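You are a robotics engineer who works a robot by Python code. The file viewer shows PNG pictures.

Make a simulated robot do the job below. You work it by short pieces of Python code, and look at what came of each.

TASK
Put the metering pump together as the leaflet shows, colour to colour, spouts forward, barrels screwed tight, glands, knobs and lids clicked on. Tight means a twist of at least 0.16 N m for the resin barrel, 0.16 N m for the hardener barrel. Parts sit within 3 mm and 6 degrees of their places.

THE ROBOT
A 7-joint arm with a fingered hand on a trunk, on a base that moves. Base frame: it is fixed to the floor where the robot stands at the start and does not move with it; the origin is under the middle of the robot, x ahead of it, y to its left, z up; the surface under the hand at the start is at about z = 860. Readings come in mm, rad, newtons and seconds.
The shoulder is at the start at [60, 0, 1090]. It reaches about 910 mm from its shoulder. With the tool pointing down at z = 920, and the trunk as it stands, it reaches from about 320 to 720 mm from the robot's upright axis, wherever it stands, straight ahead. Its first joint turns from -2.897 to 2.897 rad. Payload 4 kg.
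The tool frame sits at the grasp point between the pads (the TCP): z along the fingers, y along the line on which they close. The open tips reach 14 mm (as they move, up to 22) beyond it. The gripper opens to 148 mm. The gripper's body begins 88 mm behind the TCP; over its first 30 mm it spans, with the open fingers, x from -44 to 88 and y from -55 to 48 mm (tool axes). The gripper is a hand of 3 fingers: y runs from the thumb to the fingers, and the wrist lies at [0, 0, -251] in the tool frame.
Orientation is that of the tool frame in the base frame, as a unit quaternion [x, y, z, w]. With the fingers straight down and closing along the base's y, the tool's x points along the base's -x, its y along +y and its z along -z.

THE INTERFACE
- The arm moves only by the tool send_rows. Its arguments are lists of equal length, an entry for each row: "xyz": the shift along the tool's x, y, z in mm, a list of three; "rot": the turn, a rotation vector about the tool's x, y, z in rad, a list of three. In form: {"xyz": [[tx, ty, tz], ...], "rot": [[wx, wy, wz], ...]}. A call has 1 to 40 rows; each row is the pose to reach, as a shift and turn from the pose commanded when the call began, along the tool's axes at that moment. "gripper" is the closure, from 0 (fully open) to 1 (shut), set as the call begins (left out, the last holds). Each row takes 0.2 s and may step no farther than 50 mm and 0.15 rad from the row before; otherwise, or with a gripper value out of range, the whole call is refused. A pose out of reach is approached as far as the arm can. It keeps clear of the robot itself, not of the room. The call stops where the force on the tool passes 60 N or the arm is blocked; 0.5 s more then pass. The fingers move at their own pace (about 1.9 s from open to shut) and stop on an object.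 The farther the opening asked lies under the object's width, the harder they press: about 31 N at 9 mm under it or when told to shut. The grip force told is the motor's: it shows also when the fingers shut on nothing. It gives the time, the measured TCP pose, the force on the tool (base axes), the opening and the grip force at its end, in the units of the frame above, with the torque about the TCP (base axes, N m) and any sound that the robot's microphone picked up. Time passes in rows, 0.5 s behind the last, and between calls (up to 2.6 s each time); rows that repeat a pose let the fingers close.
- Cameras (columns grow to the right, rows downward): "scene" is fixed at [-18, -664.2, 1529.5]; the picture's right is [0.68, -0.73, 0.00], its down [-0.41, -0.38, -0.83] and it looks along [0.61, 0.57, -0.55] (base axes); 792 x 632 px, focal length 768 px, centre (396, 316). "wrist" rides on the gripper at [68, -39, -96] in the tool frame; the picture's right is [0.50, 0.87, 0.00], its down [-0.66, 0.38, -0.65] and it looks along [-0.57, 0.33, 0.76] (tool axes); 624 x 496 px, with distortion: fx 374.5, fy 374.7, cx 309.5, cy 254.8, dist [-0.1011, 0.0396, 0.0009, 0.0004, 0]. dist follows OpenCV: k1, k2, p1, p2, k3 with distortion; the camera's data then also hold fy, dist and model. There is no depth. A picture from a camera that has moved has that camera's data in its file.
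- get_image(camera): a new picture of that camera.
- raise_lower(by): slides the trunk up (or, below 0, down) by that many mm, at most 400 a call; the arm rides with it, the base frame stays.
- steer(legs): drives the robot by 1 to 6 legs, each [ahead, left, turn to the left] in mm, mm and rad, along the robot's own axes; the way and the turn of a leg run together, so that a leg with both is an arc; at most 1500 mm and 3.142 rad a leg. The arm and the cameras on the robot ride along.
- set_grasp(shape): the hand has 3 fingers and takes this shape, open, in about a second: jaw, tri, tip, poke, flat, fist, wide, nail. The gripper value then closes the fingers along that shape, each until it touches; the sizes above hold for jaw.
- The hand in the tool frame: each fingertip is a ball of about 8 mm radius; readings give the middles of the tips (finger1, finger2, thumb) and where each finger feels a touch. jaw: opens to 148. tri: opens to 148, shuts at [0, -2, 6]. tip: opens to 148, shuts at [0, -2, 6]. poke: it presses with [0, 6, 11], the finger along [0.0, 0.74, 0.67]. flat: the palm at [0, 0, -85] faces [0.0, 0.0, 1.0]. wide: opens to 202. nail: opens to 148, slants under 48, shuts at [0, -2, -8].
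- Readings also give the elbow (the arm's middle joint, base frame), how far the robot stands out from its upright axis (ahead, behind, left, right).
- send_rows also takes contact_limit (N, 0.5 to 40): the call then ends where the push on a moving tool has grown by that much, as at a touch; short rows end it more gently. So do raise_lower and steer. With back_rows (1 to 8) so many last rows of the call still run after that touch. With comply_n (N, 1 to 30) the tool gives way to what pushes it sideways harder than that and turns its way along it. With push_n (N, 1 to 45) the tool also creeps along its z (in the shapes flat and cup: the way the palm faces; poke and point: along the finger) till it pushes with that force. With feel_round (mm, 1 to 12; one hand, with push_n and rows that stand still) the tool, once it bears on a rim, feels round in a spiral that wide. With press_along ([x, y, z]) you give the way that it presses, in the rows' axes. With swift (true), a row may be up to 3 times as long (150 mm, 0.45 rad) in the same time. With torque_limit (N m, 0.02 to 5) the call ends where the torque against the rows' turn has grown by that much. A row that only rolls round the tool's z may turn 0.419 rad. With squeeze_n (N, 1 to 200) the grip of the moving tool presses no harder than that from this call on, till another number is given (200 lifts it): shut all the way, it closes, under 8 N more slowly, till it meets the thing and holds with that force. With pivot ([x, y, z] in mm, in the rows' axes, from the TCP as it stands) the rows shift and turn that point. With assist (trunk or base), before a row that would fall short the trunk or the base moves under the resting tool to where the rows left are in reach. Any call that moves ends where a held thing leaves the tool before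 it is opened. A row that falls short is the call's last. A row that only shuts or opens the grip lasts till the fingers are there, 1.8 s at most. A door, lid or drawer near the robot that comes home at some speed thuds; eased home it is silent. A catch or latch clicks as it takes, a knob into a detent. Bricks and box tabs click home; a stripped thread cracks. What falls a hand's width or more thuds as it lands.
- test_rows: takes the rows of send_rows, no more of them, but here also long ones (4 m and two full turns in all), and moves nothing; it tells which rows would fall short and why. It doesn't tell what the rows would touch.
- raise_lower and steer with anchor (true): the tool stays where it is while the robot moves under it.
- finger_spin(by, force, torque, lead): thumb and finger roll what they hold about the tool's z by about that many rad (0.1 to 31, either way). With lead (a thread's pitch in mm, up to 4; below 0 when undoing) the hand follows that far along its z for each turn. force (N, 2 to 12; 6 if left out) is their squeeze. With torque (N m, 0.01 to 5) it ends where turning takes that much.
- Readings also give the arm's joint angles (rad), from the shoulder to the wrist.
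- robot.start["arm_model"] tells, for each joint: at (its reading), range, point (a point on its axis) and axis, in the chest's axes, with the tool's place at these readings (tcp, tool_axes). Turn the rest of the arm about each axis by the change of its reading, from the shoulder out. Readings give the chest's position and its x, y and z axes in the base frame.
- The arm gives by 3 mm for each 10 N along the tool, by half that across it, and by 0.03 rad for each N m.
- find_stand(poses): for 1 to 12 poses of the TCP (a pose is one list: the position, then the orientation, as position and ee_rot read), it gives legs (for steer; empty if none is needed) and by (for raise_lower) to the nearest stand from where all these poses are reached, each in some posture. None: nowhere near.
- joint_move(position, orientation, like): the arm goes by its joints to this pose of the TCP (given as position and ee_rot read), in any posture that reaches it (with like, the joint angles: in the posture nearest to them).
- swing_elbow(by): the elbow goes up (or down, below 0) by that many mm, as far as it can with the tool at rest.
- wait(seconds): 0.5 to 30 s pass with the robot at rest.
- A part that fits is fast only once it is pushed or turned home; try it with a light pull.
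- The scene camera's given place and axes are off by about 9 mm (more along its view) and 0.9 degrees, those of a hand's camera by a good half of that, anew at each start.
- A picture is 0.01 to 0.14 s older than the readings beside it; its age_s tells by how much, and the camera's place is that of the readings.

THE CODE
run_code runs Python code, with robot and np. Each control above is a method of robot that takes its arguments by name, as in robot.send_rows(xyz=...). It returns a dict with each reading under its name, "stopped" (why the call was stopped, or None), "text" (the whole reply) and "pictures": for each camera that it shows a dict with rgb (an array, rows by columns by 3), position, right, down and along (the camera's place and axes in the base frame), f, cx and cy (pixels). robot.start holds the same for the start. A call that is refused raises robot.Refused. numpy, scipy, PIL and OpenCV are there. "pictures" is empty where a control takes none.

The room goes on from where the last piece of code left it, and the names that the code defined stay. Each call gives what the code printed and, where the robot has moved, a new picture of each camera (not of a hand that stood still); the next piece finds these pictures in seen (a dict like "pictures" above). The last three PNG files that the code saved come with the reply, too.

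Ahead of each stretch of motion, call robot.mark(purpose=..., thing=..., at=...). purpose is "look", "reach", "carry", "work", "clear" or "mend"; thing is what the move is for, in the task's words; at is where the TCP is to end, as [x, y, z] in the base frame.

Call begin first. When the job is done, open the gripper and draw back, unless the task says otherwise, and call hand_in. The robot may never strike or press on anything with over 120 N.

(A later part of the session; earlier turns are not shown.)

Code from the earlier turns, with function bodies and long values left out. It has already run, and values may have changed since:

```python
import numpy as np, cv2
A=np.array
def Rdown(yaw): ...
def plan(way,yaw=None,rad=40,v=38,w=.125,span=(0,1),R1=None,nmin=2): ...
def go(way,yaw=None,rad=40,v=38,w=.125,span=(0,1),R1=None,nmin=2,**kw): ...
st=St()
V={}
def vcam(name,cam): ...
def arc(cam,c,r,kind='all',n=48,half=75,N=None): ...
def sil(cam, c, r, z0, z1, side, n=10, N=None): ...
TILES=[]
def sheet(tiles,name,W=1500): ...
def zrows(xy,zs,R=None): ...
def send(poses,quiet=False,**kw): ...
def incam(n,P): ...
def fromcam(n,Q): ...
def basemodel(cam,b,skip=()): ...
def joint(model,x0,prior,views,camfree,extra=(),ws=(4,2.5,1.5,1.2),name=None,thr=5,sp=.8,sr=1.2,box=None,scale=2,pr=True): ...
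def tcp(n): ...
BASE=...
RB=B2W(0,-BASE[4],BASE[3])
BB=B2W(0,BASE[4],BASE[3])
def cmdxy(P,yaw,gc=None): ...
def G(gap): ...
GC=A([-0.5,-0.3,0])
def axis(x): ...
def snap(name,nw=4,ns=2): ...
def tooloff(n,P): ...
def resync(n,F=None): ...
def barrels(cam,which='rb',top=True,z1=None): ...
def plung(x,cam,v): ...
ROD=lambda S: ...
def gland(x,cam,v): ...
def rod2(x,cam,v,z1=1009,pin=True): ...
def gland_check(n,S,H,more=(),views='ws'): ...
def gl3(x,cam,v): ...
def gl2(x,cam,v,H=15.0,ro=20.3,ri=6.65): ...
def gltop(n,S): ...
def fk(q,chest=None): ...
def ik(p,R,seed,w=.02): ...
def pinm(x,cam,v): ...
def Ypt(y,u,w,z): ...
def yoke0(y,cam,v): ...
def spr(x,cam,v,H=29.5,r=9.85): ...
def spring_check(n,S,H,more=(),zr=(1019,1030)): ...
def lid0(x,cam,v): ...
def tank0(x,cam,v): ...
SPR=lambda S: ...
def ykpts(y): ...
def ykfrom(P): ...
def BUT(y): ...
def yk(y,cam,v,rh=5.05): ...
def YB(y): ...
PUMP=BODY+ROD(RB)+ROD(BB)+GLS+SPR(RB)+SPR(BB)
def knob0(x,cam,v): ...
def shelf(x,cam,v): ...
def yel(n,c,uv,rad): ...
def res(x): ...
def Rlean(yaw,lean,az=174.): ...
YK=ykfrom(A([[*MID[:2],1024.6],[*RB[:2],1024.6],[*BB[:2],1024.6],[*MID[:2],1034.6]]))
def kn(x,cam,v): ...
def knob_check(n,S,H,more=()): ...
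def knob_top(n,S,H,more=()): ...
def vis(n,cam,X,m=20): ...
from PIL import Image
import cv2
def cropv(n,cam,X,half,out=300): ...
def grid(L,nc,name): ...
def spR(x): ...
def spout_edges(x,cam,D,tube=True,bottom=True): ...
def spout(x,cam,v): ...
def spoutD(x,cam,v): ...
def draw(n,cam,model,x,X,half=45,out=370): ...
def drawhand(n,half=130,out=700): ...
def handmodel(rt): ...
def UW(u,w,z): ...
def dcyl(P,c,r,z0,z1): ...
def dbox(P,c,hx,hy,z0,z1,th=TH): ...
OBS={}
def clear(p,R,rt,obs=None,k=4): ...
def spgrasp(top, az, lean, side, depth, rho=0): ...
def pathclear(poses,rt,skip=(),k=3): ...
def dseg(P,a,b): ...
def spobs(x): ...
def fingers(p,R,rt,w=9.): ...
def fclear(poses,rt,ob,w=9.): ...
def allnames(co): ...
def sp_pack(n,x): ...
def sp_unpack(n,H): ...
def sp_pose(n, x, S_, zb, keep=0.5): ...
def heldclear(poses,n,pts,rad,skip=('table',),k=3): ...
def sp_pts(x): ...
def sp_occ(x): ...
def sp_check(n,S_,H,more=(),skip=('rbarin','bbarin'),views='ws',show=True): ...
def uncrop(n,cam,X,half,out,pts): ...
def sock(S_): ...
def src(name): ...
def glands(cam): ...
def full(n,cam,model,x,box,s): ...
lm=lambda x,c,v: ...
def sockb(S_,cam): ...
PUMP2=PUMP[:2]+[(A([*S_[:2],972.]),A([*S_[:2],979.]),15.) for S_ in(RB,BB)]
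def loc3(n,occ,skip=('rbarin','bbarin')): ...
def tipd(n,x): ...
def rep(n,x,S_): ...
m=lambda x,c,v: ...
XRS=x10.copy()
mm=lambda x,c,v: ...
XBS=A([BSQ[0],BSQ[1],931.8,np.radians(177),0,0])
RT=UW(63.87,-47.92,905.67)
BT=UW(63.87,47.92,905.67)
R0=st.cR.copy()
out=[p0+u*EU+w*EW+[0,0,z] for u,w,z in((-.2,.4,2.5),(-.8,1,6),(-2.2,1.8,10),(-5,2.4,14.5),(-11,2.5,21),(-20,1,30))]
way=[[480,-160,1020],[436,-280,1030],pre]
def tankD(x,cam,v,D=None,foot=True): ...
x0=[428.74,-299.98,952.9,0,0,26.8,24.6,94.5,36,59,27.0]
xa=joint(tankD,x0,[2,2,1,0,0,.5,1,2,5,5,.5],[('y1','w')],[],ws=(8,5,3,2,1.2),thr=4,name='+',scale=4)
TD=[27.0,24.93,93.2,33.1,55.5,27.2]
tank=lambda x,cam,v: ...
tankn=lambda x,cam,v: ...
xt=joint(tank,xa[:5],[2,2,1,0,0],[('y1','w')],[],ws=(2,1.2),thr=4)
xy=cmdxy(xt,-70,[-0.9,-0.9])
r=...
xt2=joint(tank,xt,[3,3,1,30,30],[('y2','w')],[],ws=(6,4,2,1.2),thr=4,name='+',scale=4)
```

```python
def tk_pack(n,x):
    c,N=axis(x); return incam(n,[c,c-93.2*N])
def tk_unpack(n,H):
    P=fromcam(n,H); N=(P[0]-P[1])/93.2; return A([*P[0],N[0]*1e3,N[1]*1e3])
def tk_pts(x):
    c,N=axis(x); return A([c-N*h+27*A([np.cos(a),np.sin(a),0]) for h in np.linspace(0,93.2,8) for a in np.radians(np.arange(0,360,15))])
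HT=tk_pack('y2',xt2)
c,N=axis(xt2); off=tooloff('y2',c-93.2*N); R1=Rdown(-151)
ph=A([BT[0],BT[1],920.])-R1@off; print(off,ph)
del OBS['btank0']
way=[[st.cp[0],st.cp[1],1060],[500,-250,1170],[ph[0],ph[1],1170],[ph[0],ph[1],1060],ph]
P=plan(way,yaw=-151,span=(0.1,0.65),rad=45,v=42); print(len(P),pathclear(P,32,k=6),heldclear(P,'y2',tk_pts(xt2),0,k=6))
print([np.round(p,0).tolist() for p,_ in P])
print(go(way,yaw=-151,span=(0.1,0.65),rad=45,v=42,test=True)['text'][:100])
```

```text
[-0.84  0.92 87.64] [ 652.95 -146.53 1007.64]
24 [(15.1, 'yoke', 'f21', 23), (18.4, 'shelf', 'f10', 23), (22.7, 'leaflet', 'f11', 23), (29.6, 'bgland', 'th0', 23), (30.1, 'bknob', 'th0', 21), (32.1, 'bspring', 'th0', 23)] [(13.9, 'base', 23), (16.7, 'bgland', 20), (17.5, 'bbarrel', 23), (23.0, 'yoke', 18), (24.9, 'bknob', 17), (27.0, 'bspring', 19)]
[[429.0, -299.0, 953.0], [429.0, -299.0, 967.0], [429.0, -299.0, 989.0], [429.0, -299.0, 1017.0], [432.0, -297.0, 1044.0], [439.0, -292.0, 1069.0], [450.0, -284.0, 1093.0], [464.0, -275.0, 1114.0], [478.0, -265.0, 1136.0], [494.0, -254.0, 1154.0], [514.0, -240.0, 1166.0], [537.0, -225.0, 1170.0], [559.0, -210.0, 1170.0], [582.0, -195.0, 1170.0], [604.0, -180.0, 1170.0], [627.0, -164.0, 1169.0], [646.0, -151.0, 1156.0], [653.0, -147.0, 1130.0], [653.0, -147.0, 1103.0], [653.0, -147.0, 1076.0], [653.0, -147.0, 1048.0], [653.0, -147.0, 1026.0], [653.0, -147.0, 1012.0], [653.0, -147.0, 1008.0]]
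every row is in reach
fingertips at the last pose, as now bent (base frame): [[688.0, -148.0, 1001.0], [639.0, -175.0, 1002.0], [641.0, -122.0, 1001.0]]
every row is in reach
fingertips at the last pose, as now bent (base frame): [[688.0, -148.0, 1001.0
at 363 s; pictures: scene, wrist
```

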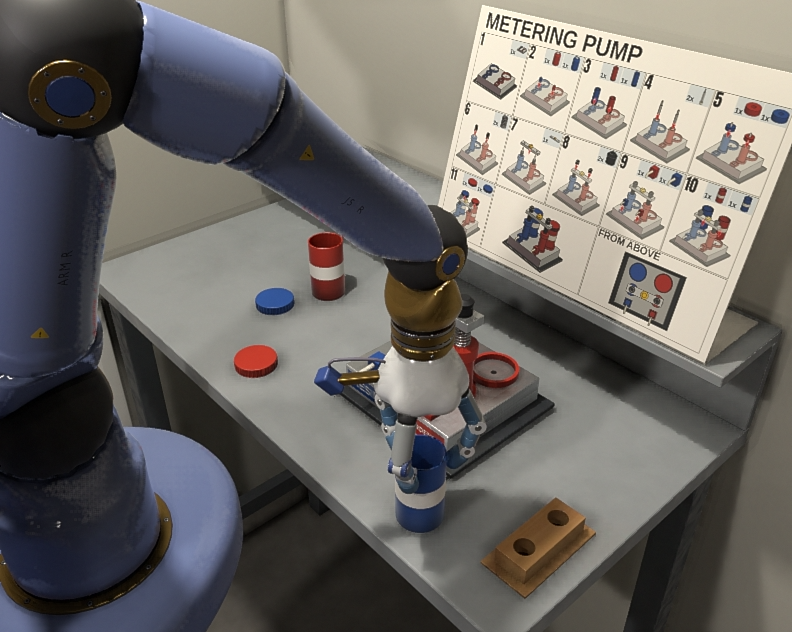

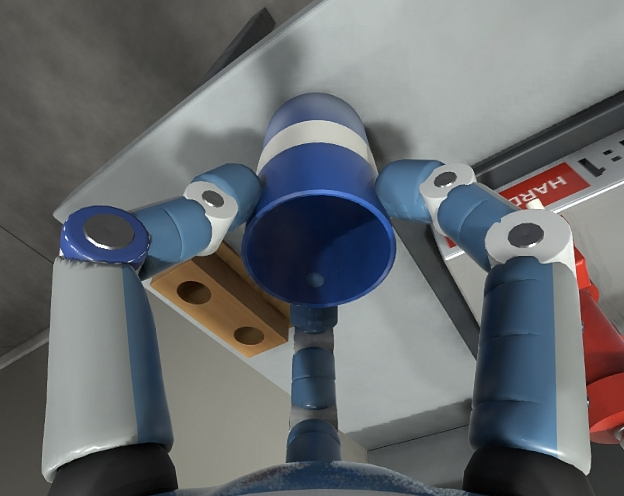

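```python
def tk_occ(x):
    c,N=axis(x); return [(c-N*h,c-N*(h+1),28.) for h in(12,30,50,66)]+[(c-N*(h)+20*A([np.cos(a),np.sin(a),0]),c-N*86+20*A([np.cos(a),np.sin(a),0]),8.) for h in(6,) for a in np.radians(np.arange(0,360,30))]
SPO=sp_occ(XRS)+sp_occ(XBS)
KNO=[(A([*S_[:2],1028.]),A([*S_[:2],1040.]),13.) for S_ in(RB,BB)]
def loc4(n,occ,skip):
    joint(lambda x,cam,v:basemodel(cam,BASE,skip)+barrels(cam,top=False,z1=962)+glands(cam),np.zeros(0),np.zeros(0),[(n,'w')],[n],PUMP2+PUMP[2:4]+PUMP[6:]+YB(YK)+KNO+SPO+list(occ),sp=1.2,ws=(5,3,1.5,1.2))
def tk_rep(x,T_):
    c,N=axis(x); print('top',(c-[T_[0],T_[1],0]).round(2),'foot',(c-93.2*N-[T_[0],T_[1],0]).round(2),'tilt',x[3:5].round(1))
robot.mark(purpose='carry',thing='blue tank',at=[float(ph[0]),float(ph[1]),993.5])
r=go(way,yaw=-151,span=(0.1,0.65),rad=45,v=42)
snap('y3'); n='y3'; SK=('rbarin','bbarin','rsqin','bsqin')
x=tk_unpack(n,HT); loc4(n,tk_occ(x),SK); x=tk_unpack(n,HT); tk_rep(x,BT)
x3=joint(tank,x,[2,2,2,30,30],[(n,'w')],[],ws=(5,3,2,1.2),thr=4); tk_rep(x3,BT)
lm2=lambda x,c,v:lm(x,c,v)+tank(x,c,v)
Image.fromarray(full(n,'w',lm2,x3,A([0,0,624,400]),2.4)).save('a.png')
grid([draw(n,'s',lm2,x3,BT+[0,0,45],70,800)],1,'b.png')
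```

```text
t 368.2 p [ 655.9 -147.2 1008.3] yaw -150.9 tilt [ 0.5 -1.9] p-cmd [ 2.95 -0.67  0.66] F [-0.2, -0.2, 0.0] T [-0.01, -0.03, -0.03] gap 48.3 gf 15.2  
   > touch: [[24.7, 12.9, 4.4], [-22.6, 13.5, 4.7], [-0.8, -24.7, 6.9]]
   > joints allow a turn about the tool's z of: [1.92, -4.712]
joint [] sd [] med 0.13 in 0.91 n 224
   y3 [-0.25  1.45  0.83  0.14 -1.27  0.81] tcp [ 654.93 -148.38 1007.52] cmd [ 652.95 -146.53 1007.64] read [ 655.9 -147.2 1008.3]
top [   2.2    -1.79 1013.08] foot [  1.95  -1.77 919.88] tilt [ 2.7 -0.1]
joint [ 654.67 -149.59 1013.21   -3.23    1.24] sd [0.03 0.04 0.06 0.55 0.58] med 0.13 in 0.96 n 173
top [   2.01   -1.86 1013.21] foot [  2.31  -1.97 920.01] tilt [-3.2  1.2]
at 368 s; pictures: scene, wrist, a.png, b.png
```

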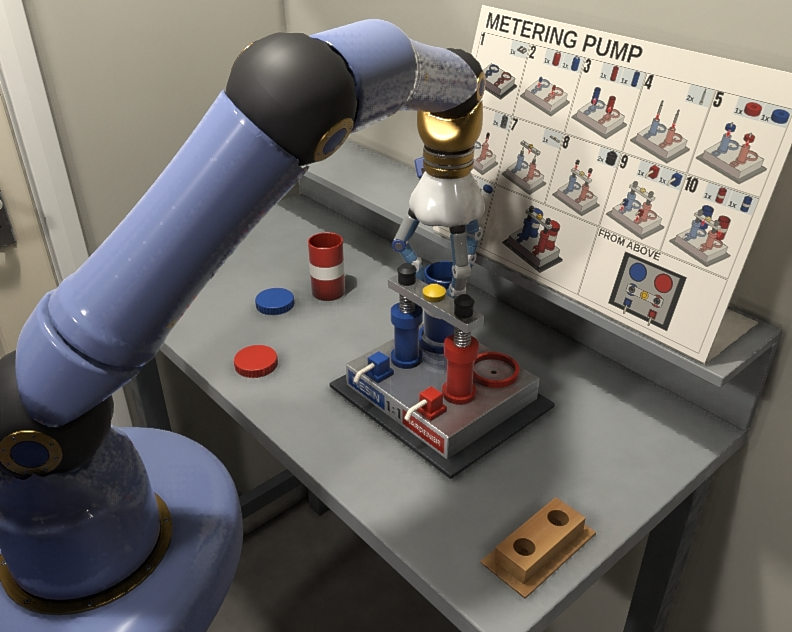

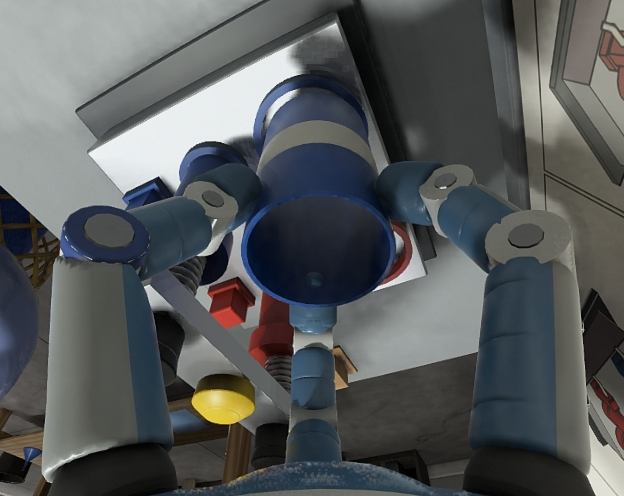

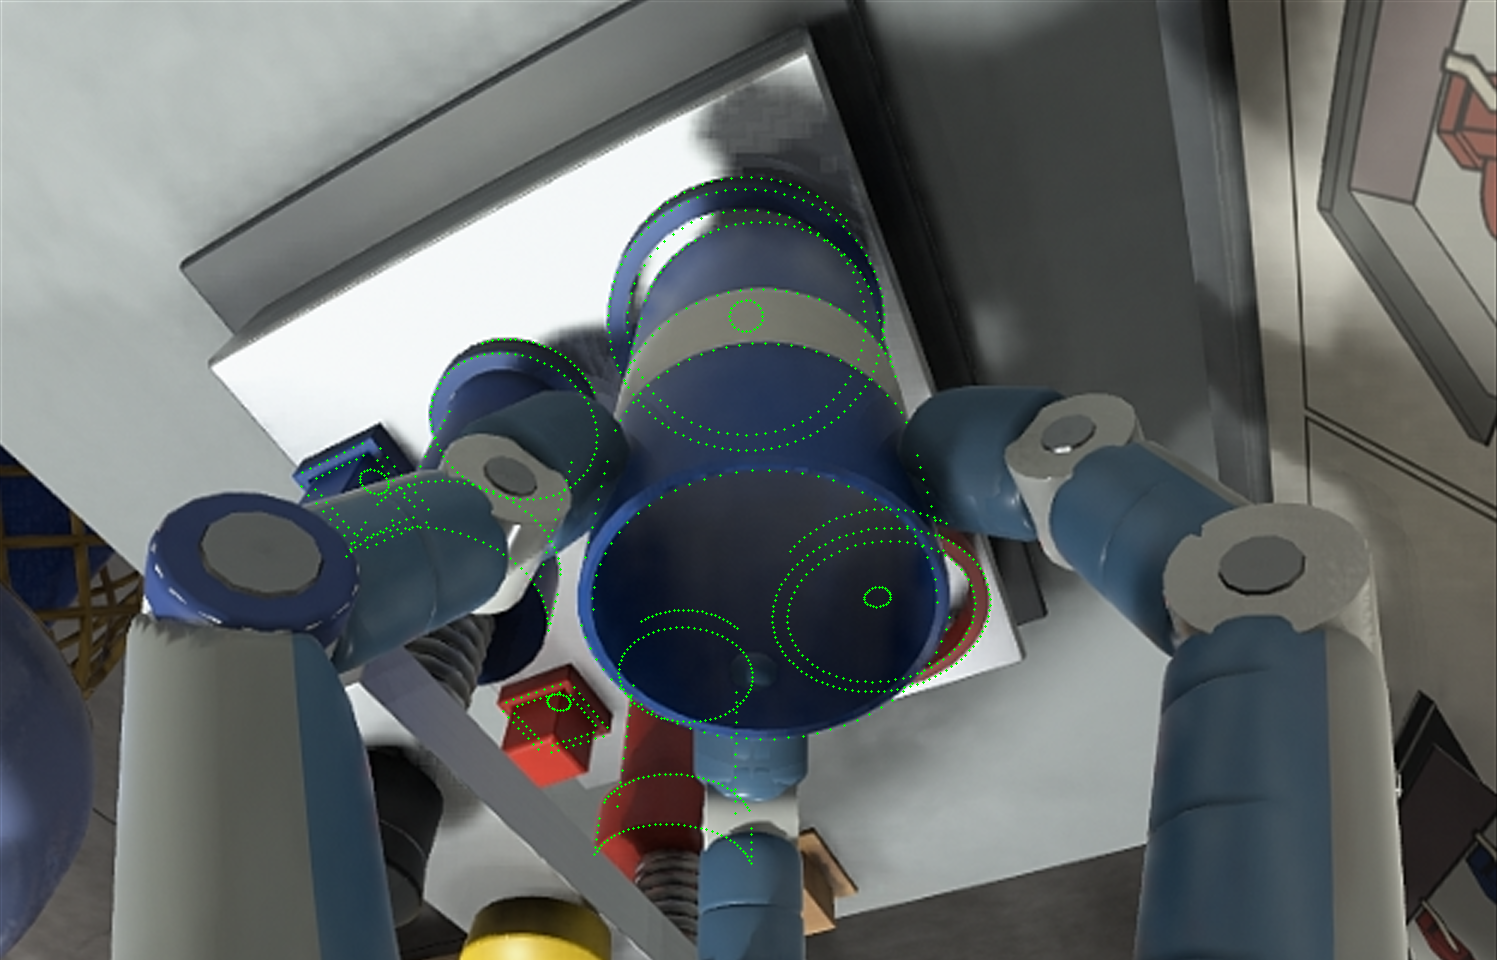

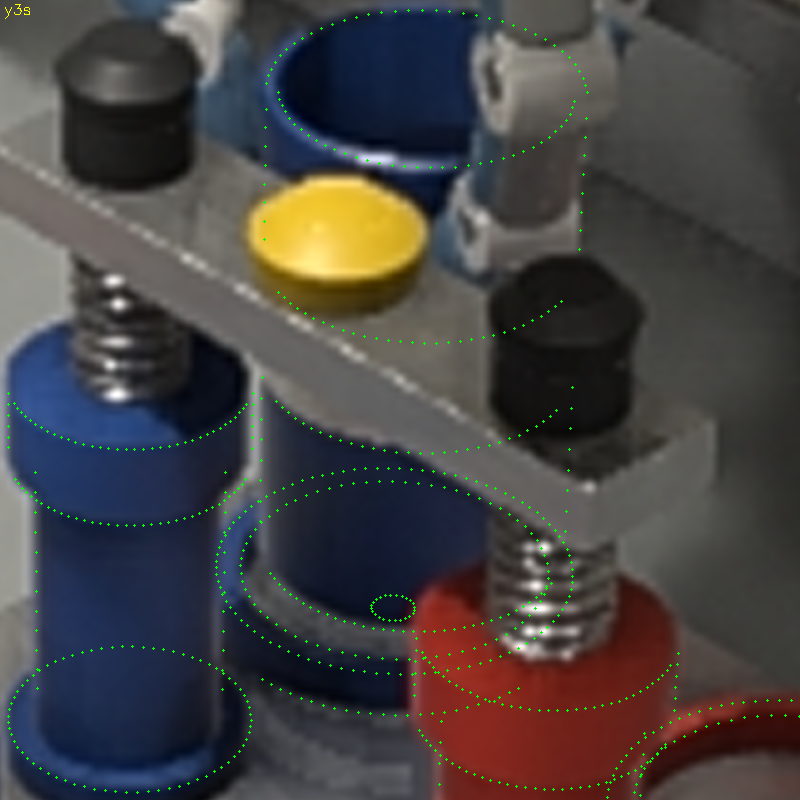

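```python
resync('y3'); p,R=tcp('y3')
c,N=axis(x3); foot=c-93.2*N; d=A([BT[0]-foot[0]+.1,BT[1]-foot[1],0]); p1=st.cp+d; print(p1)
robot.mark(purpose='carry',thing='blue tank',at=[float(p1[0]),float(p1[1]),993.3])
rows=[(p1-[0,0,h],st.cR) for h in [1,2,3,4]+list(np.arange(5,16.5,1.25))]
r=send(rows,contact_limit=3); print(r['stopped'])
snap('y4'); n='y4'; HT=tk_pack('y3',x3)
x=tk_unpack(n,HT); loc4(n,tk_occ(x),SK+('btankin',)); x=tk_unpack(n,HT); tk_rep(x,BT)
x4=joint(tankn,x,[2,2,2,30,30],[(n,'w')],[],ws=(4,2,1.2),thr=4); tk_rep(x4,BT)
```

```text
resync by [ 1.98 -1.86  0.28]
[ 652.71 -146.41 1007.92]
t 371.3 p [ 652.1 -147.2  995.1] yaw -150.9 tilt [ 0.5 -1.9] p-cmd [0. 0. 0.] F [-0.6, -0.9, 1.2] T [0.02, 0.02, -0.02] gap 48.3 gf 14.9 STOP: stopped in row 13: the force on the tool changed by as much as was asked; the commanded pose now lies on the row's line, as far along as the tool got
   > touch: [[24.1, 12.8, 5.6], [-24.1, 13.7, 5.1], [-0.4, -25.3, 5.7]]
   > joints allow a turn about the tool's z of: [1.92, -4.712]
   > stopped in row 13: the force on the tool changed by as much as was asked; the commanded pose now lies on the row's line, as far along as the tool got
stopped in row 13: the force on the tool changed by as much as was asked; the commanded pose now lies on the row's line, as far along as the tool got
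joint [] sd [] med 0.12 in 0.93 n 241
   y4 [ 0.73  0.84  1.36  0.5  -0.95 -1.91] tcp [ 652.24 -146.92  994.58] cmd [ 652.71 -146.41  995.1 ] read [ 652.1 -147.2  995.1]
top [  -0.68   -0.4  1000.27] foot [ -0.33  -0.49 907.07] tilt [-3.7  1. ]
joint [ 652.07 -148.07 1000.43   -1.03   -1.69] sd [0.03 0.04 0.07 0.79 0.8 ] med 0.13 in 0.96 n 142
top [  -0.59   -0.34 1000.43] foot [ -0.49  -0.18 907.23] tilt [-1.  -1.7]
at 371 s; pictures: scene, wrist
```

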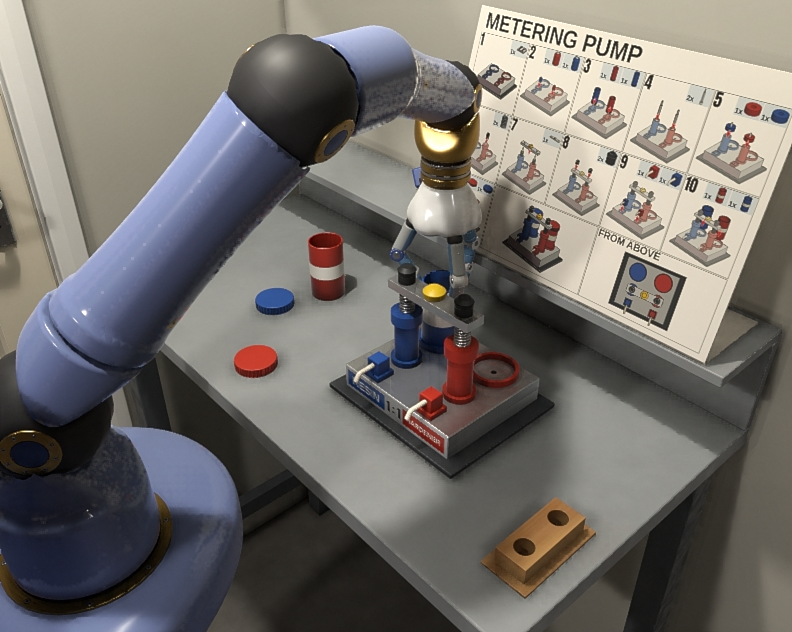

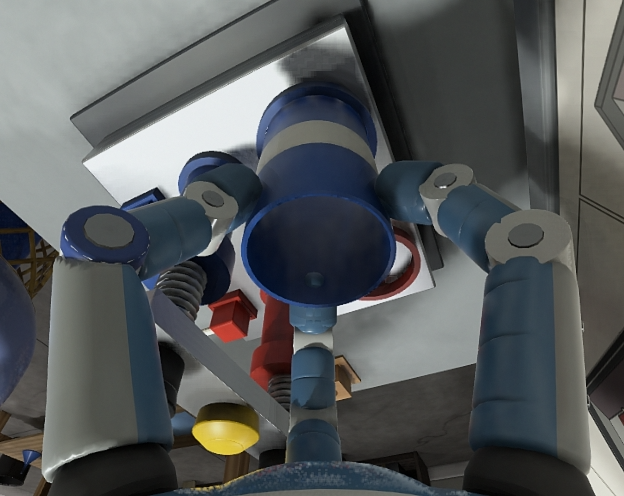

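```python
resync('y4')
OBS['btank']=lambda P:dcyl(P,BT,27,905,1000.5)
pre=A([685.2,111.3,990.])
way=[[st.cp[0],st.cp[1],1050],[680,90,1050],pre]
P=plan(way,yaw=-96,span=(0.2,0.85),rad=30); print(len(P),pathclear(P,39.5,k=6))
print([np.round(p,0).tolist() for p,_ in P])
print(clear(A([685.2,111.3,948.5]),Rdown(-96),40))
print(go(way+[[685.2,111.3,948.]],yaw=-96,span=(0.2,0.8),rad=30,test=True)['text'][:100])
```

```text
resync by [-0.47 -0.51 -0.12]
15 [(3.5, 'btank', 'f20', 0), (10.3, 'shelf', 'f11', 0), (12.3, 'yoke', 'f21', 0), (15.1, 'leaflet', 'f10', 0), (23.4, 'bknob', 'f20', 3), (25.1, 'rtank0', 'f10', 14)]
[[652.0, -147.0, 1000.0], [652.0, -147.0, 1014.0], [653.0, -143.0, 1037.0], [655.0, -120.0, 1050.0], [659.0, -92.0, 1050.0], [662.0, -64.0, 1050.0], [665.0, -36.0, 1050.0], [669.0, -8.0, 1050.0], [672.0, 20.0, 1050.0], [675.0, 48.0, 1050.0], [678.0, 76.0, 1048.0], [682.0, 97.0, 1030.0], [684.0, 105.0, 1008.0], [685.0, 110.0, 994.0], [685.0, 111.0, 990.0]]
[(4.5, 'rtank0', 'f20'), (28.4, 'shelf', 'f21'), (36.1, 'leaflet', 'f22'), (76.4, 'table', 'f10')]
every row is in reach
fingertips at the last pose, as now bent (base frame): [[705.0, 139.0, 943.0], [699.0, 83.0, 943.0], [657.0, 116.0, 942.0]]
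every row is in reach
fingertips at the last pose, as now bent (base frame): [[705.0, 139.0, 943.0],
at 371 s; pictures: scene, wrist
```

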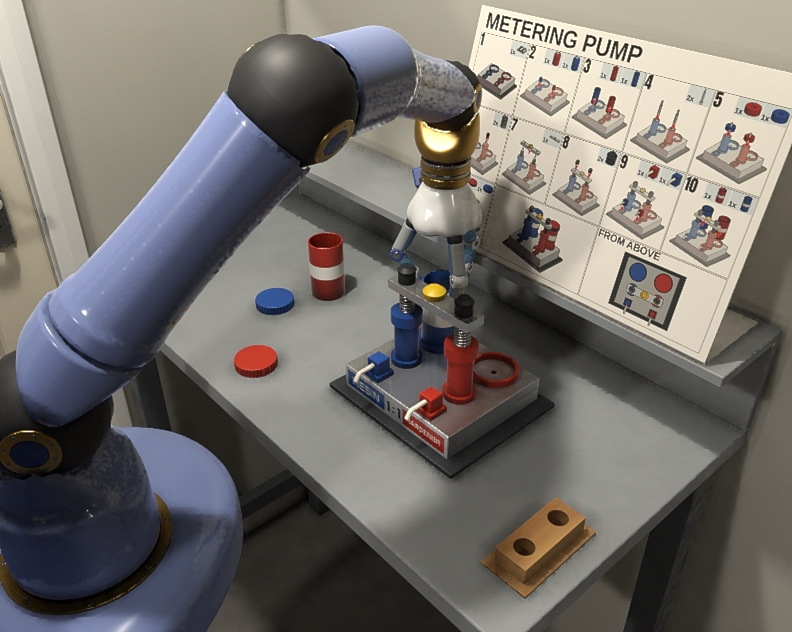

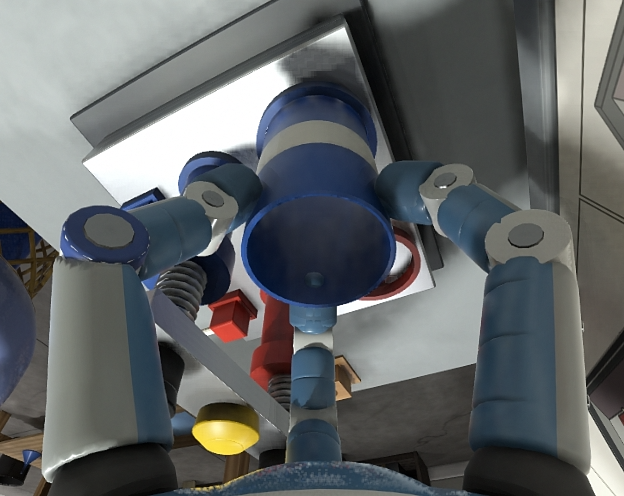

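```python
robot.mark(purpose='clear',thing='blue tank',at=[float(st.cp[0]),float(st.cp[1]),1050.])
r=send([(st.cp,st.cR)],gripper=G(65))
robot.mark(purpose='reach',thing='red tank',at=[685.2,111.3,948.5])
r=go(way,yaw=-96,span=(0.2,0.85),rad=30)
snap('z1'); TILES.clear()
xt=joint(tank,[685.2,111.3,953.2,0,0],[4,4,1,0,0],[('z1','w')],[],ws=(10,6,3,2,1.2),thr=4,name='+',scale=4)
sheet(TILES,'a.png')
```

```text
t 372.6 p [ 652.1 -147.2  994.7] yaw -150.9 tilt [ 0.5 -1.9] p-cmd [-0.14 -0.28 -0.28] F [0.4, 0.2, -1.3] T [-0.03, 0.01, 0.0] gap 64.8 gf 0.1  
   > mean force: [0.23, -0.19, 0.97]
   > joints allow a turn about the tool's z of: [1.92, -4.712]
t 375.8 p [686.5 112.8 989.3] yaw -96.2 tilt [-2.7  3. ] p-cmd [ 1.3  1.5 -0.7] F [0.3, -0.4, 0.2] T [0.02, -0.01, 0.01] gap 65.0 gf 0.1  
   > joints allow a turn about the tool's z of: [2.269, -4.014]
joint [686.39 110.56 952.68] sd [0.03 0.04 0.09] med 0.13 in 0.94 n 190
at 376 s; pictures: scene, wrist, a.png
```

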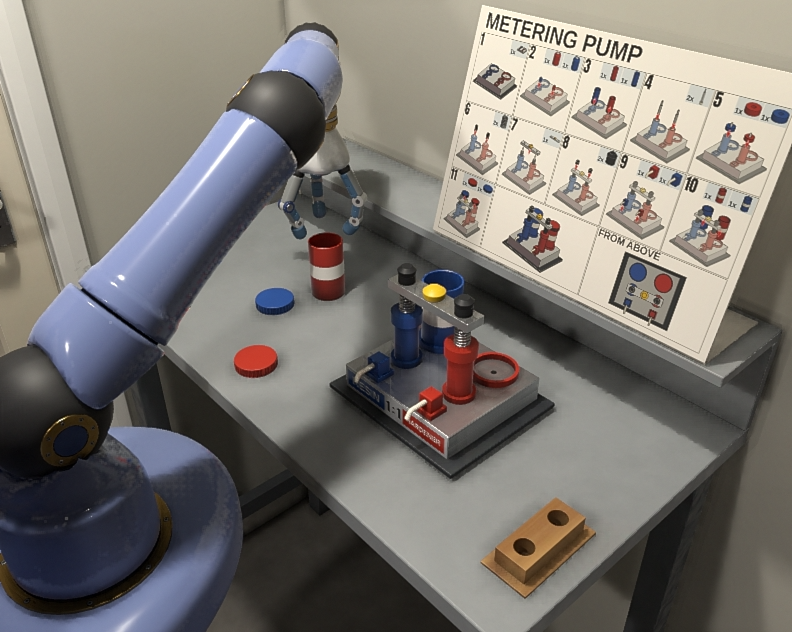

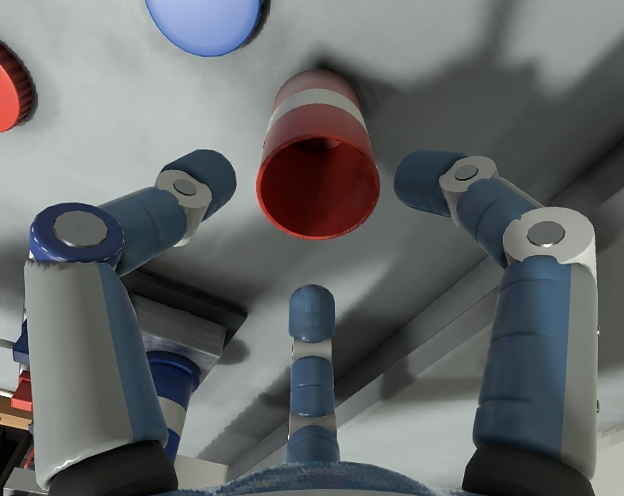

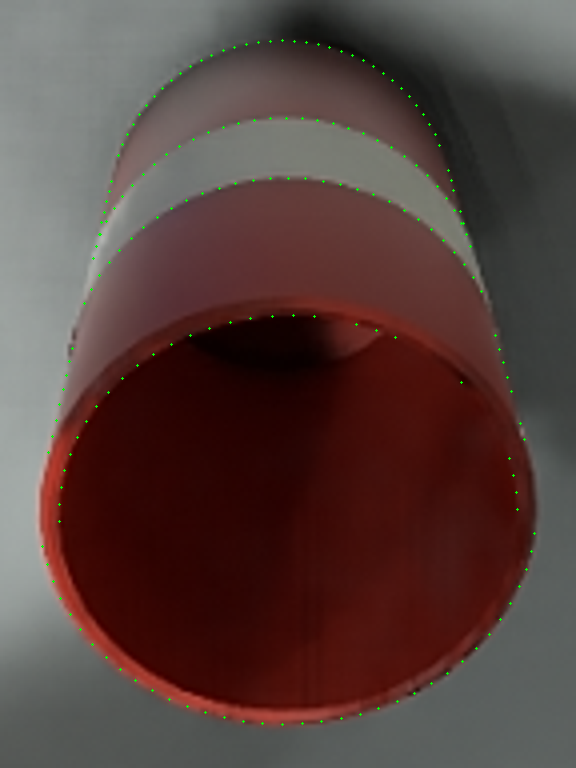

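```python
xy=cmdxy(xt,-96,[-0.6,0.6]); print(xy)
robot.mark(purpose='reach',thing='red tank',at=[float(xy[0]),float(xy[1]),948.2])
r=send(zrows(xy,[982,973,964,956,951,948.2]),contact_limit=4); print(r['stopped'])
if not r['stopped']:
    r=send([(st.cp,st.cR)]*3,gripper=1,squeeze_n=15)
snap('z2'); TILES.clear()
xt2=joint(tank,xt,[3,3,1,30,30],[('z2','w')],[],ws=(6,4,2,1.2),thr=4)
print(tooloff('z2',xt2[:3]))
HT=tk_pack('z2',xt2)
c,N=axis(xt2); off=tooloff('z2',c-93.2*N); R1=Rdown(-161)
ph=A([RT[0],RT[1],920.5])-R1@off; print(off,ph)
OBS.pop('rtank0')
way=[[st.cp[0]-3,st.cp[1],1040],[668,30,1125],[ph[0]+4,ph[1],1125],[ph[0],ph[1],1060],ph]
kw=dict(yaw=-161,span=(0.25,0.7),rad=40,v=42)
P=plan(way,**kw); print(len(P),pathclear(P,32,k=6),heldclear(P,'z2',tk_pts(xt2),0,k=6))
print([np.round(p,0).tolist() for p,_ in P])
print(go(way,test=True,**kw)['text'][:100])
```

```text
[685.85 111.22]
t 377.9 p [686.8 113.4 947. ] yaw -96.2 tilt [-1.3  1.5] p-cmd [ 0.95  2.18 -1.2 ] F [0.4, -0.2, 0.4] T [-0.01, 0.01, 0.0] gap 65.0 gf 0.1  
   > joints allow a turn about the tool's z of: [2.793, -4.014]
None
t 379.5 p [686.8 113.4 947.2] yaw -96.2 tilt [-1.3  1.5] p-cmd [ 0.95  2.18 -1.  ] F [-0.1, 0.3, 0.2] T [0.02, 0.01, 0.03] gap 47.8 gf 15.2  
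   > mean force: [-0.09, 0.08, 0.18]
   > touch: [[23.9, 12.9, 5.5], [-24.0, 14.1, 4.4], [0.0, -24.7, 4.9]]
   > joints allow a turn about the tool's z of: [2.793, -4.014]
joint [686.18 110.96 953.09  -2.05   5.28] sd [0.03 0.04 0.06 0.58 0.58] med 0.12 in 0.98 n 170
[-0.24  0.35 -5.29]
[-0.38  0.59 87.91] [ 642.77 -242.36 1008.41]
24 [(15.1, 'yoke', 'th1', 23), (18.3, 'shelf', 'f10', 23), (20.5, 'btank', 'th0', 23), (22.5, 'leaflet', 'f11', 23), (28.8, 'rknob', 'f20', 21), (29.2, 'rgland', 'f20', 23)] [(14.4, 'base', 23), (16.5, 'rgland', 21), (17.2, 'rbarrel', 23), (22.9, 'yoke', 21), (24.9, 'rknob', 21), (26.4, 'bknob', 14)]
[[686.0, 111.0, 953.0], [685.0, 111.0, 967.0], [685.0, 111.0, 990.0], [683.0, 110.0, 1017.0], [681.0, 102.0, 1043.0], [678.0, 86.0, 1066.0], [675.0, 68.0, 1086.0], [671.0, 48.0, 1105.0], [668.0, 25.0, 1119.0], [666.0, -2.0, 1125.0], [663.0, -29.0, 1125.0], [661.0, -57.0, 1125.0], [659.0, -84.0, 1125.0], [657.0, -112.0, 1125.0], [655.0, -139.0, 1125.0], [653.0, -167.0, 1125.0], [651.0, -194.0, 1125.0], [648.0, -221.0, 1123.0], [646.0, -241.0, 1105.0], [644.0, -242.0, 1077.0], [643.0, -242.0, 1050.0], [643.0, -242.0, 1027.0], [643.0, -242.0, 1013.0], [643.0, -242.0, 1008.0]]
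every row is in reach
fingertips at the last pose, as now bent (base frame): [[676.0, -247.0, 1002.0], [624.0, -265.0, 1003.0], [634.0, -213.0, 1003.0]]
every row is in reach
fingertips at the last pose, as now bent (base frame): [[676.0, -247.0, 1002.0
at 380 s; pictures: scene, wrist
```

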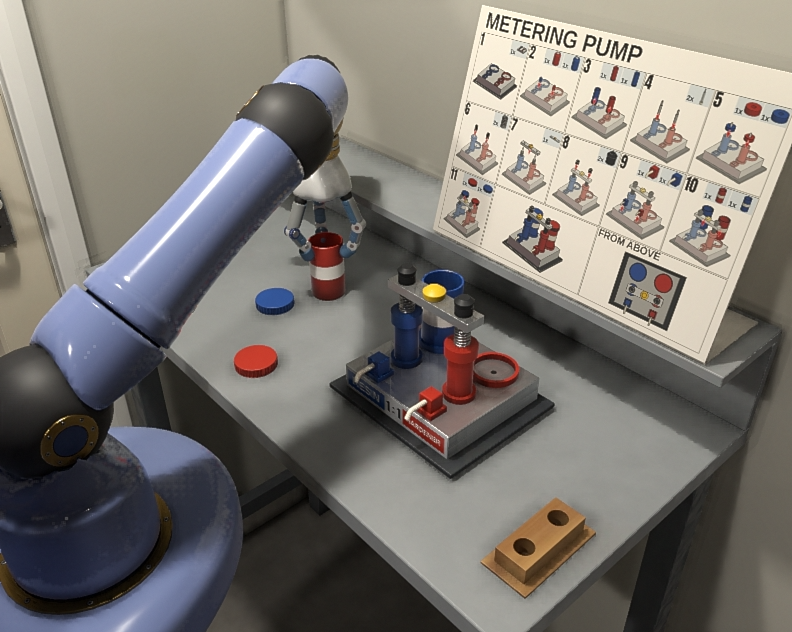

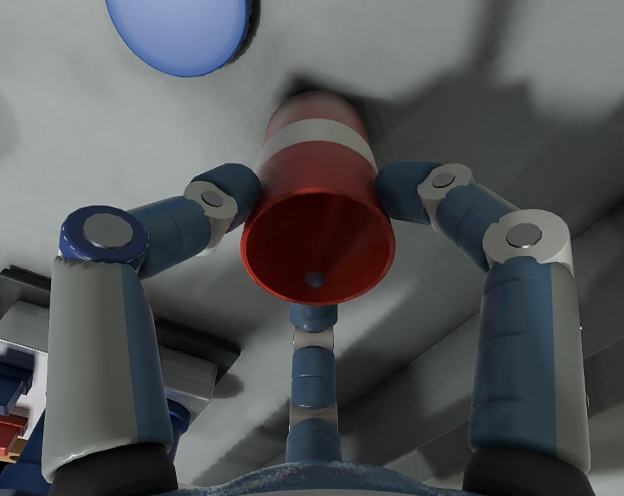

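```python
robot.mark(purpose='carry',thing='red tank',at=[float(ph[0]),float(ph[1]),995.])
r=go(way,**kw)
snap('z3'); n='z3'; XBT=A([BT[0],BT[1],1000.4,0,0]); BTO=tk_occ(XBT)
x=tk_unpack(n,HT); loc4(n,tk_occ(x)+BTO,SK+('btankin',)); x=tk_unpack(n,HT); tk_rep(x,RT)
x3=joint(tank,x,[2,2,2,30,30],[(n,'w')],[],BTO,ws=(5,3,2,1.2),thr=4); tk_rep(x3,RT)
x3s=joint(tank,x3,[2,2,.3,3,3],[(n,'s')],[],PUMP+YB(YK)+KNO,ws=(2,1.2),thr=4); tk_rep(x3s,RT)
Image.fromarray(full(n,'w',lm2,x3,A([0,0,624,400]),2.4)).save('a.png')
grid([draw(n,'s',lm2,x3,RT+[0,0,45],70,800)],1,'b.png')
```

```text
t 384.7 p [ 642.9 -241.7 1007.7] yaw -160.9 tilt [-3.   5.6] p-cmd [ 0.13  0.66 -0.71] F [0.7, -0.6, -0.1] T [0.0, 0.0, 0.01] gap 48.2 gf 14.8  
   > touch: [[22.6, 13.0, 4.7], [-23.2, 13.7, 5.2], [0.6, -24.5, 4.9]]
   > joints allow a turn about the tool's z of: [1.92, -4.712]
joint [] sd [] med 0.16 in 0.91 n 195
   z3 [-0.83  0.29  0.68 -0.24  0.03  1.53] tcp [ 642.84 -241.75 1007.22] cmd [ 642.77 -242.36 1008.41] read [ 642.9 -241.7 1007.7]
top [   0.14    0.9  1012.52] foot [ -0.32   0.36 919.32] tilt [4.9 5.8]
joint [ 642.59 -242.1  1012.49    2.86    9.83] sd [0.04 0.04 0.06 0.64 0.58] med 0.12 in 0.92 n 167
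top [  -0.02    0.94 1012.49] foot [ -0.28   0.03 919.3 ] tilt [2.9 9.8]
joint [ 644.16 -241.59 1012.58    8.94   11.27] sd [0.35 0.24 0.29 1.98 2.11] med 0.15 in 0.91 n 127
top [   1.56    1.45 1012.58] foot [  0.72   0.4  919.39] tilt [ 8.9 11.3]
at 385 s; pictures: scene, wrist, a.png, b.png
```

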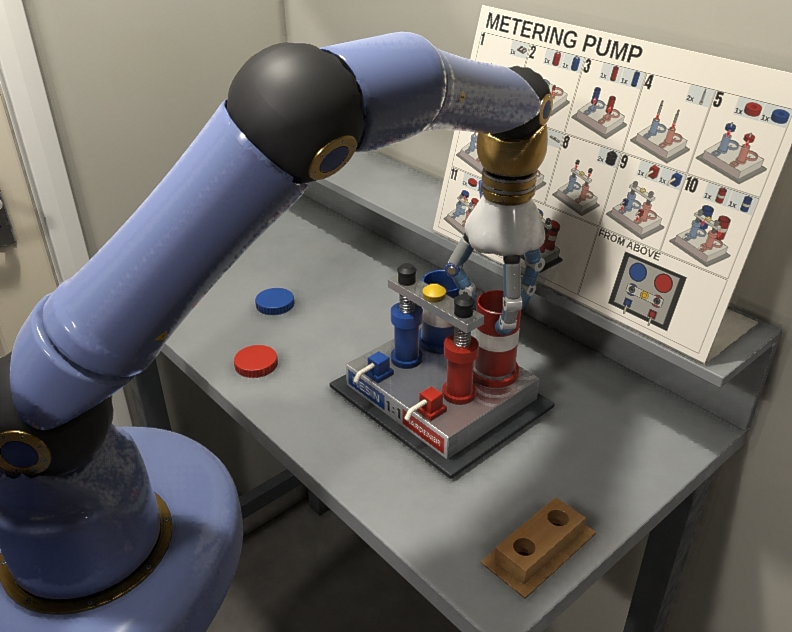

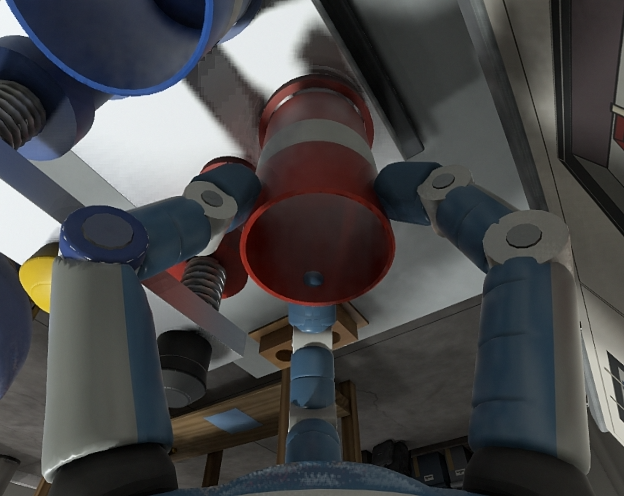

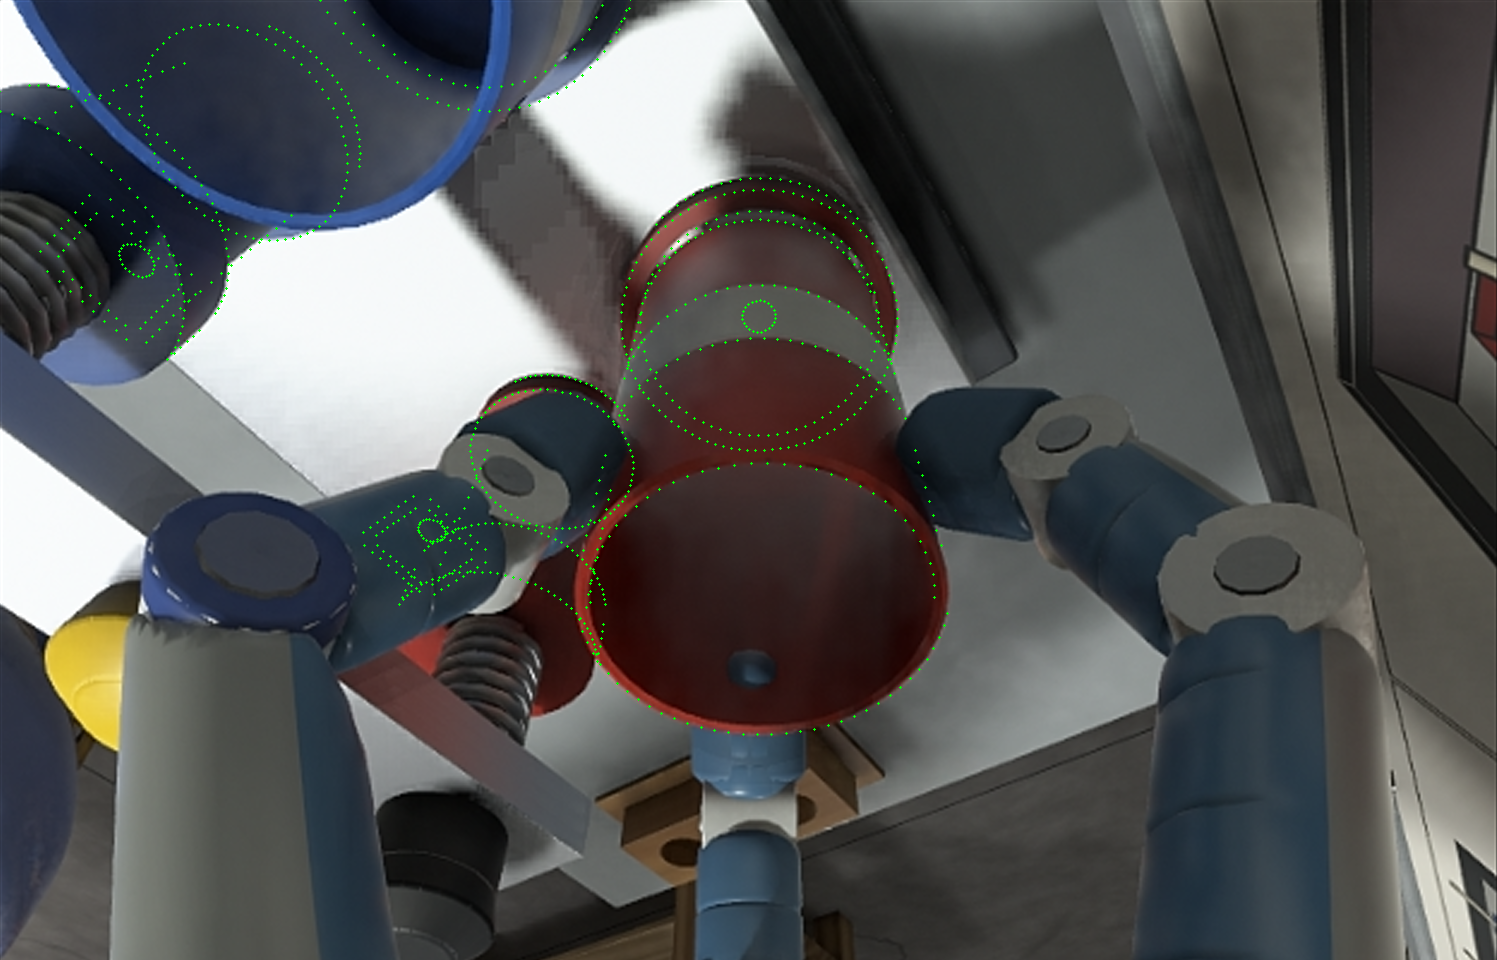

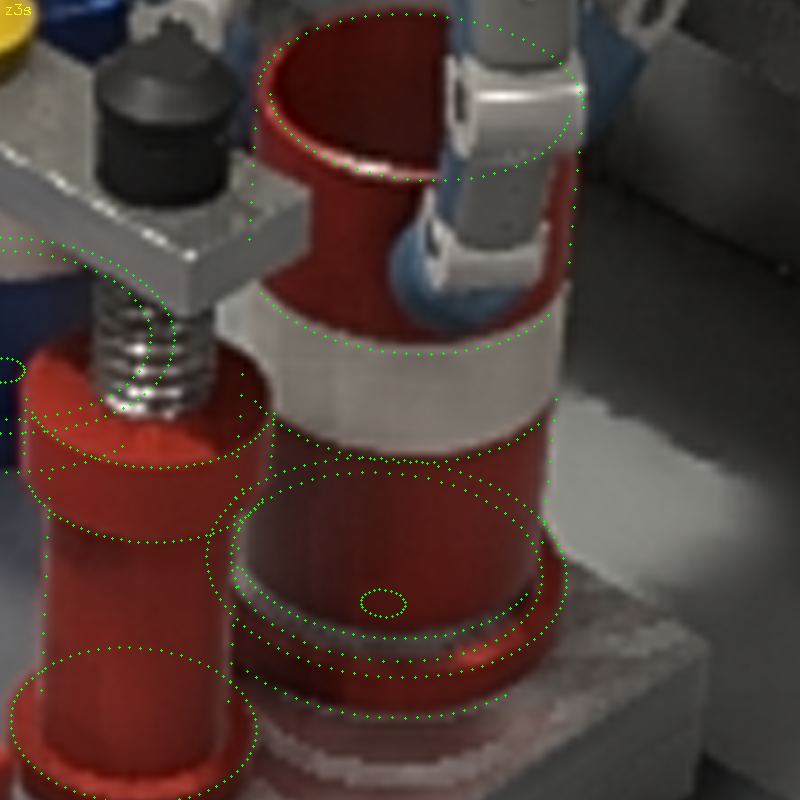

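```python
resync('z3'); p1=st.cp+[.1,-.1,0]
robot.mark(purpose='carry',thing='red tank',at=[float(p1[0]),float(p1[1]),995.])
rows=[(p1-[0,0,h],st.cR) for h in [1.2,2.5]+list(np.arange(3.7,15.5,1.25))]
r=send(rows,contact_limit=3); print(r['stopped'])
snap('z4'); n='z4'; HT=tk_pack('z3',x3)
x=tk_unpack(n,HT); loc4(n,tk_occ(x)+BTO,SK+('btankin','rtankin')); x=tk_unpack(n,HT); tk_rep(x,RT)
x4=joint(tankn,x,[2,2,2,30,30],[(n,'w')],[],BTO,ws=(4,2,1.2),thr=4); tk_rep(x4,RT)
```

```text
resync by [ 0.06  0.61 -0.79]
t 387.8 p [ 643.7 -241.   995.3] yaw -160.9 tilt [-2.6  3.6] p-cmd [0. 0. 0.] F [0.2, 0.5, 0.8] T [0.0, -0.03, -0.01] gap 48.0 gf 15.8 STOP: stopped in row 12: the force on the tool changed by as much as was asked; the commanded pose now lies on the row's line, as far along as the tool got
   > touch: [[24.1, 12.3, 4.9], [-22.6, 12.6, 5.6], [0.0, -25.0, 4.9]]
   > joints allow a turn about the tool's z of: [1.92, -4.712]
   > stopped in row 12: the force on the tool changed by as much as was asked; the commanded pose now lies on the row's line, as far along as the tool got
stopped in row 12: the force on the tool changed by as much as was asked; the commanded pose now lies on the row's line, as far along as the tool got
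joint [] sd [] med 0.17 in 0.92 n 133
   z4 [ 0.99  1.42 -0.14  0.61  0.45 -1.17] tcp [ 643.11 -242.22  994.98] cmd [ 642.94 -241.85  995.3 ] read [ 643.7 -241.   995.3]
top [   0.26    0.47 1000.25] foot [  0.04  -0.49 907.06] tilt [ 2.4 10.3]
joint [ 642.89 -242.64 1000.36   -1.43    6.53] sd [0.04 0.04 0.06 0.8  0.84] med 0.13 in 0.96 n 137
top [   0.28    0.4  1000.36] foot [  0.41  -0.21 907.16] tilt [-1.4  6.5]
at 388 s; pictures: scene, wrist
```

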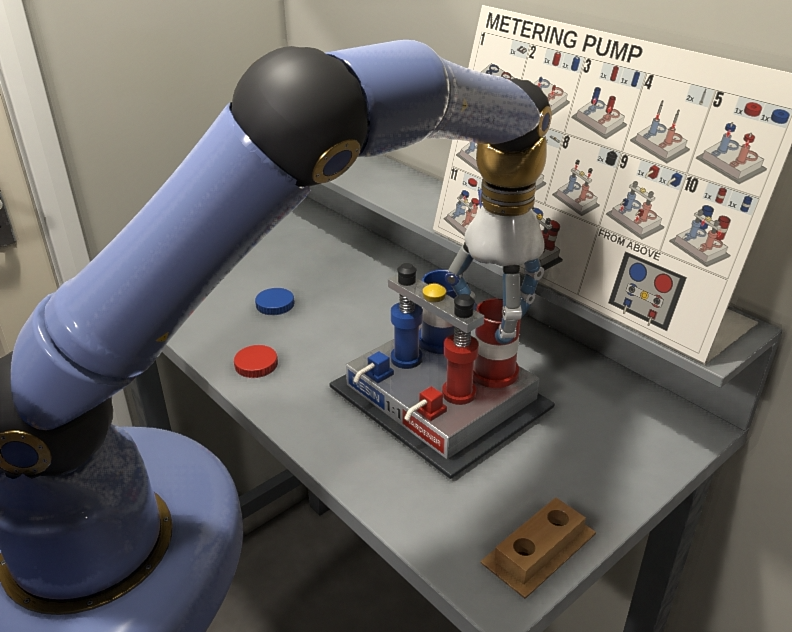

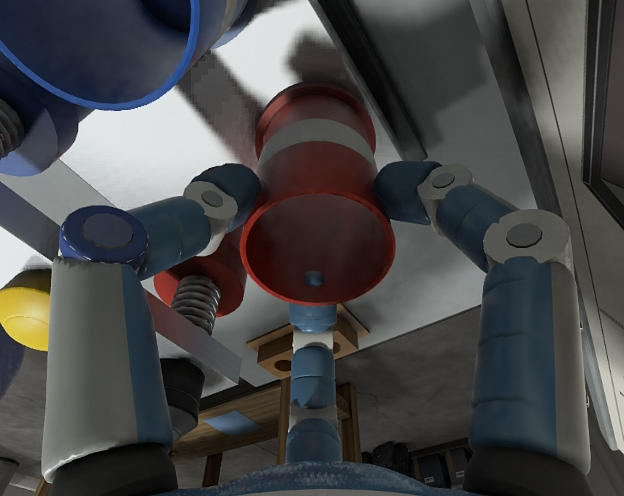

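```python
for X in ([486,49.5,866],[604.5,148,866]):
    L=[(n,vis(n,'w',X,40)) for n in V]
    print(X,[(n,int(v[0]),v[1].astype(int).tolist()) for n,v in L if v is not None])
grid([cropv('x2','w',[486,49.5,866],45,480),cropv('x1','w',[486,49.5,866],45,480),cropv('z4','s',[486,49.5,866],45,480),cropv('z2','w',[604.5,148,866],45,480),cropv('x2','w',[604.5,148,866],45,480),cropv('z4','s',[604.5,148,866],45,480)],3,'a.png')
img=np.asarray(V['z4']['s']['rgb']).astype(np.uint8); img2=np.asarray(V['z1']['s']['rgb']).astype(np.uint8)
Image.fromarray(cv2.resize(img2[160:280,435:595],None,fx=8,fy=8,interpolation=cv2.INTER_CUBIC)).save('b.png')
```

```text
[486, 49.5, 866] [('start', 513, [397, 226]), ('a1', 554, [506, 215]), ('c1', 314, [491, 302]), ('g3', 295, [509, 337]), ('p6', 366, [205, 325]), ('p7', 359, [205, 335]), ('p9', 342, [95, 283]), ('p10', 338, [93, 290]), ('p11', 337, [91, 290]), ('c2', 403, [318, 398]), ('g4', 388, [319, 431]), ('q1', 432, [149, 359]), ('q2', 428, [147, 365]), ('e1', 205, [153, 255]), ('g6', 188, [132, 299]), ('e2', 308, [245, 232]), ('e3', 313, [235, 243]), ('g7', 234, [201, 379]), ('x1', 236, [245, 260]), ('x2', 218, [229, 297])]
[604.5, 148, 866] [('start', 620, [397, 302]), ('a1', 655, [488, 293]), ('c1', 439, [466, 400]), ('g3', 426, [477, 431]), ('c2', 518, [238, 444]), ('e1', 195, [459, 237]), ('g6', 176, [473, 281]), ('e2', 308, [438, 212]), ('e3', 314, [423, 233]), ('g7', 234, [469, 368]), ('f2', 158, [393, 54]), ('g9', 131, [410, 74]), ('h1', 230, [551, 232]), ('g10', 212, [583, 267]), ('g11', 240, [540, 213]), ('g12', 240, [540, 213]), ('x1', 344, [84, 265]), ('x2', 332, [62, 294])]
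at 388 s; pictures: a.png, b.png
```

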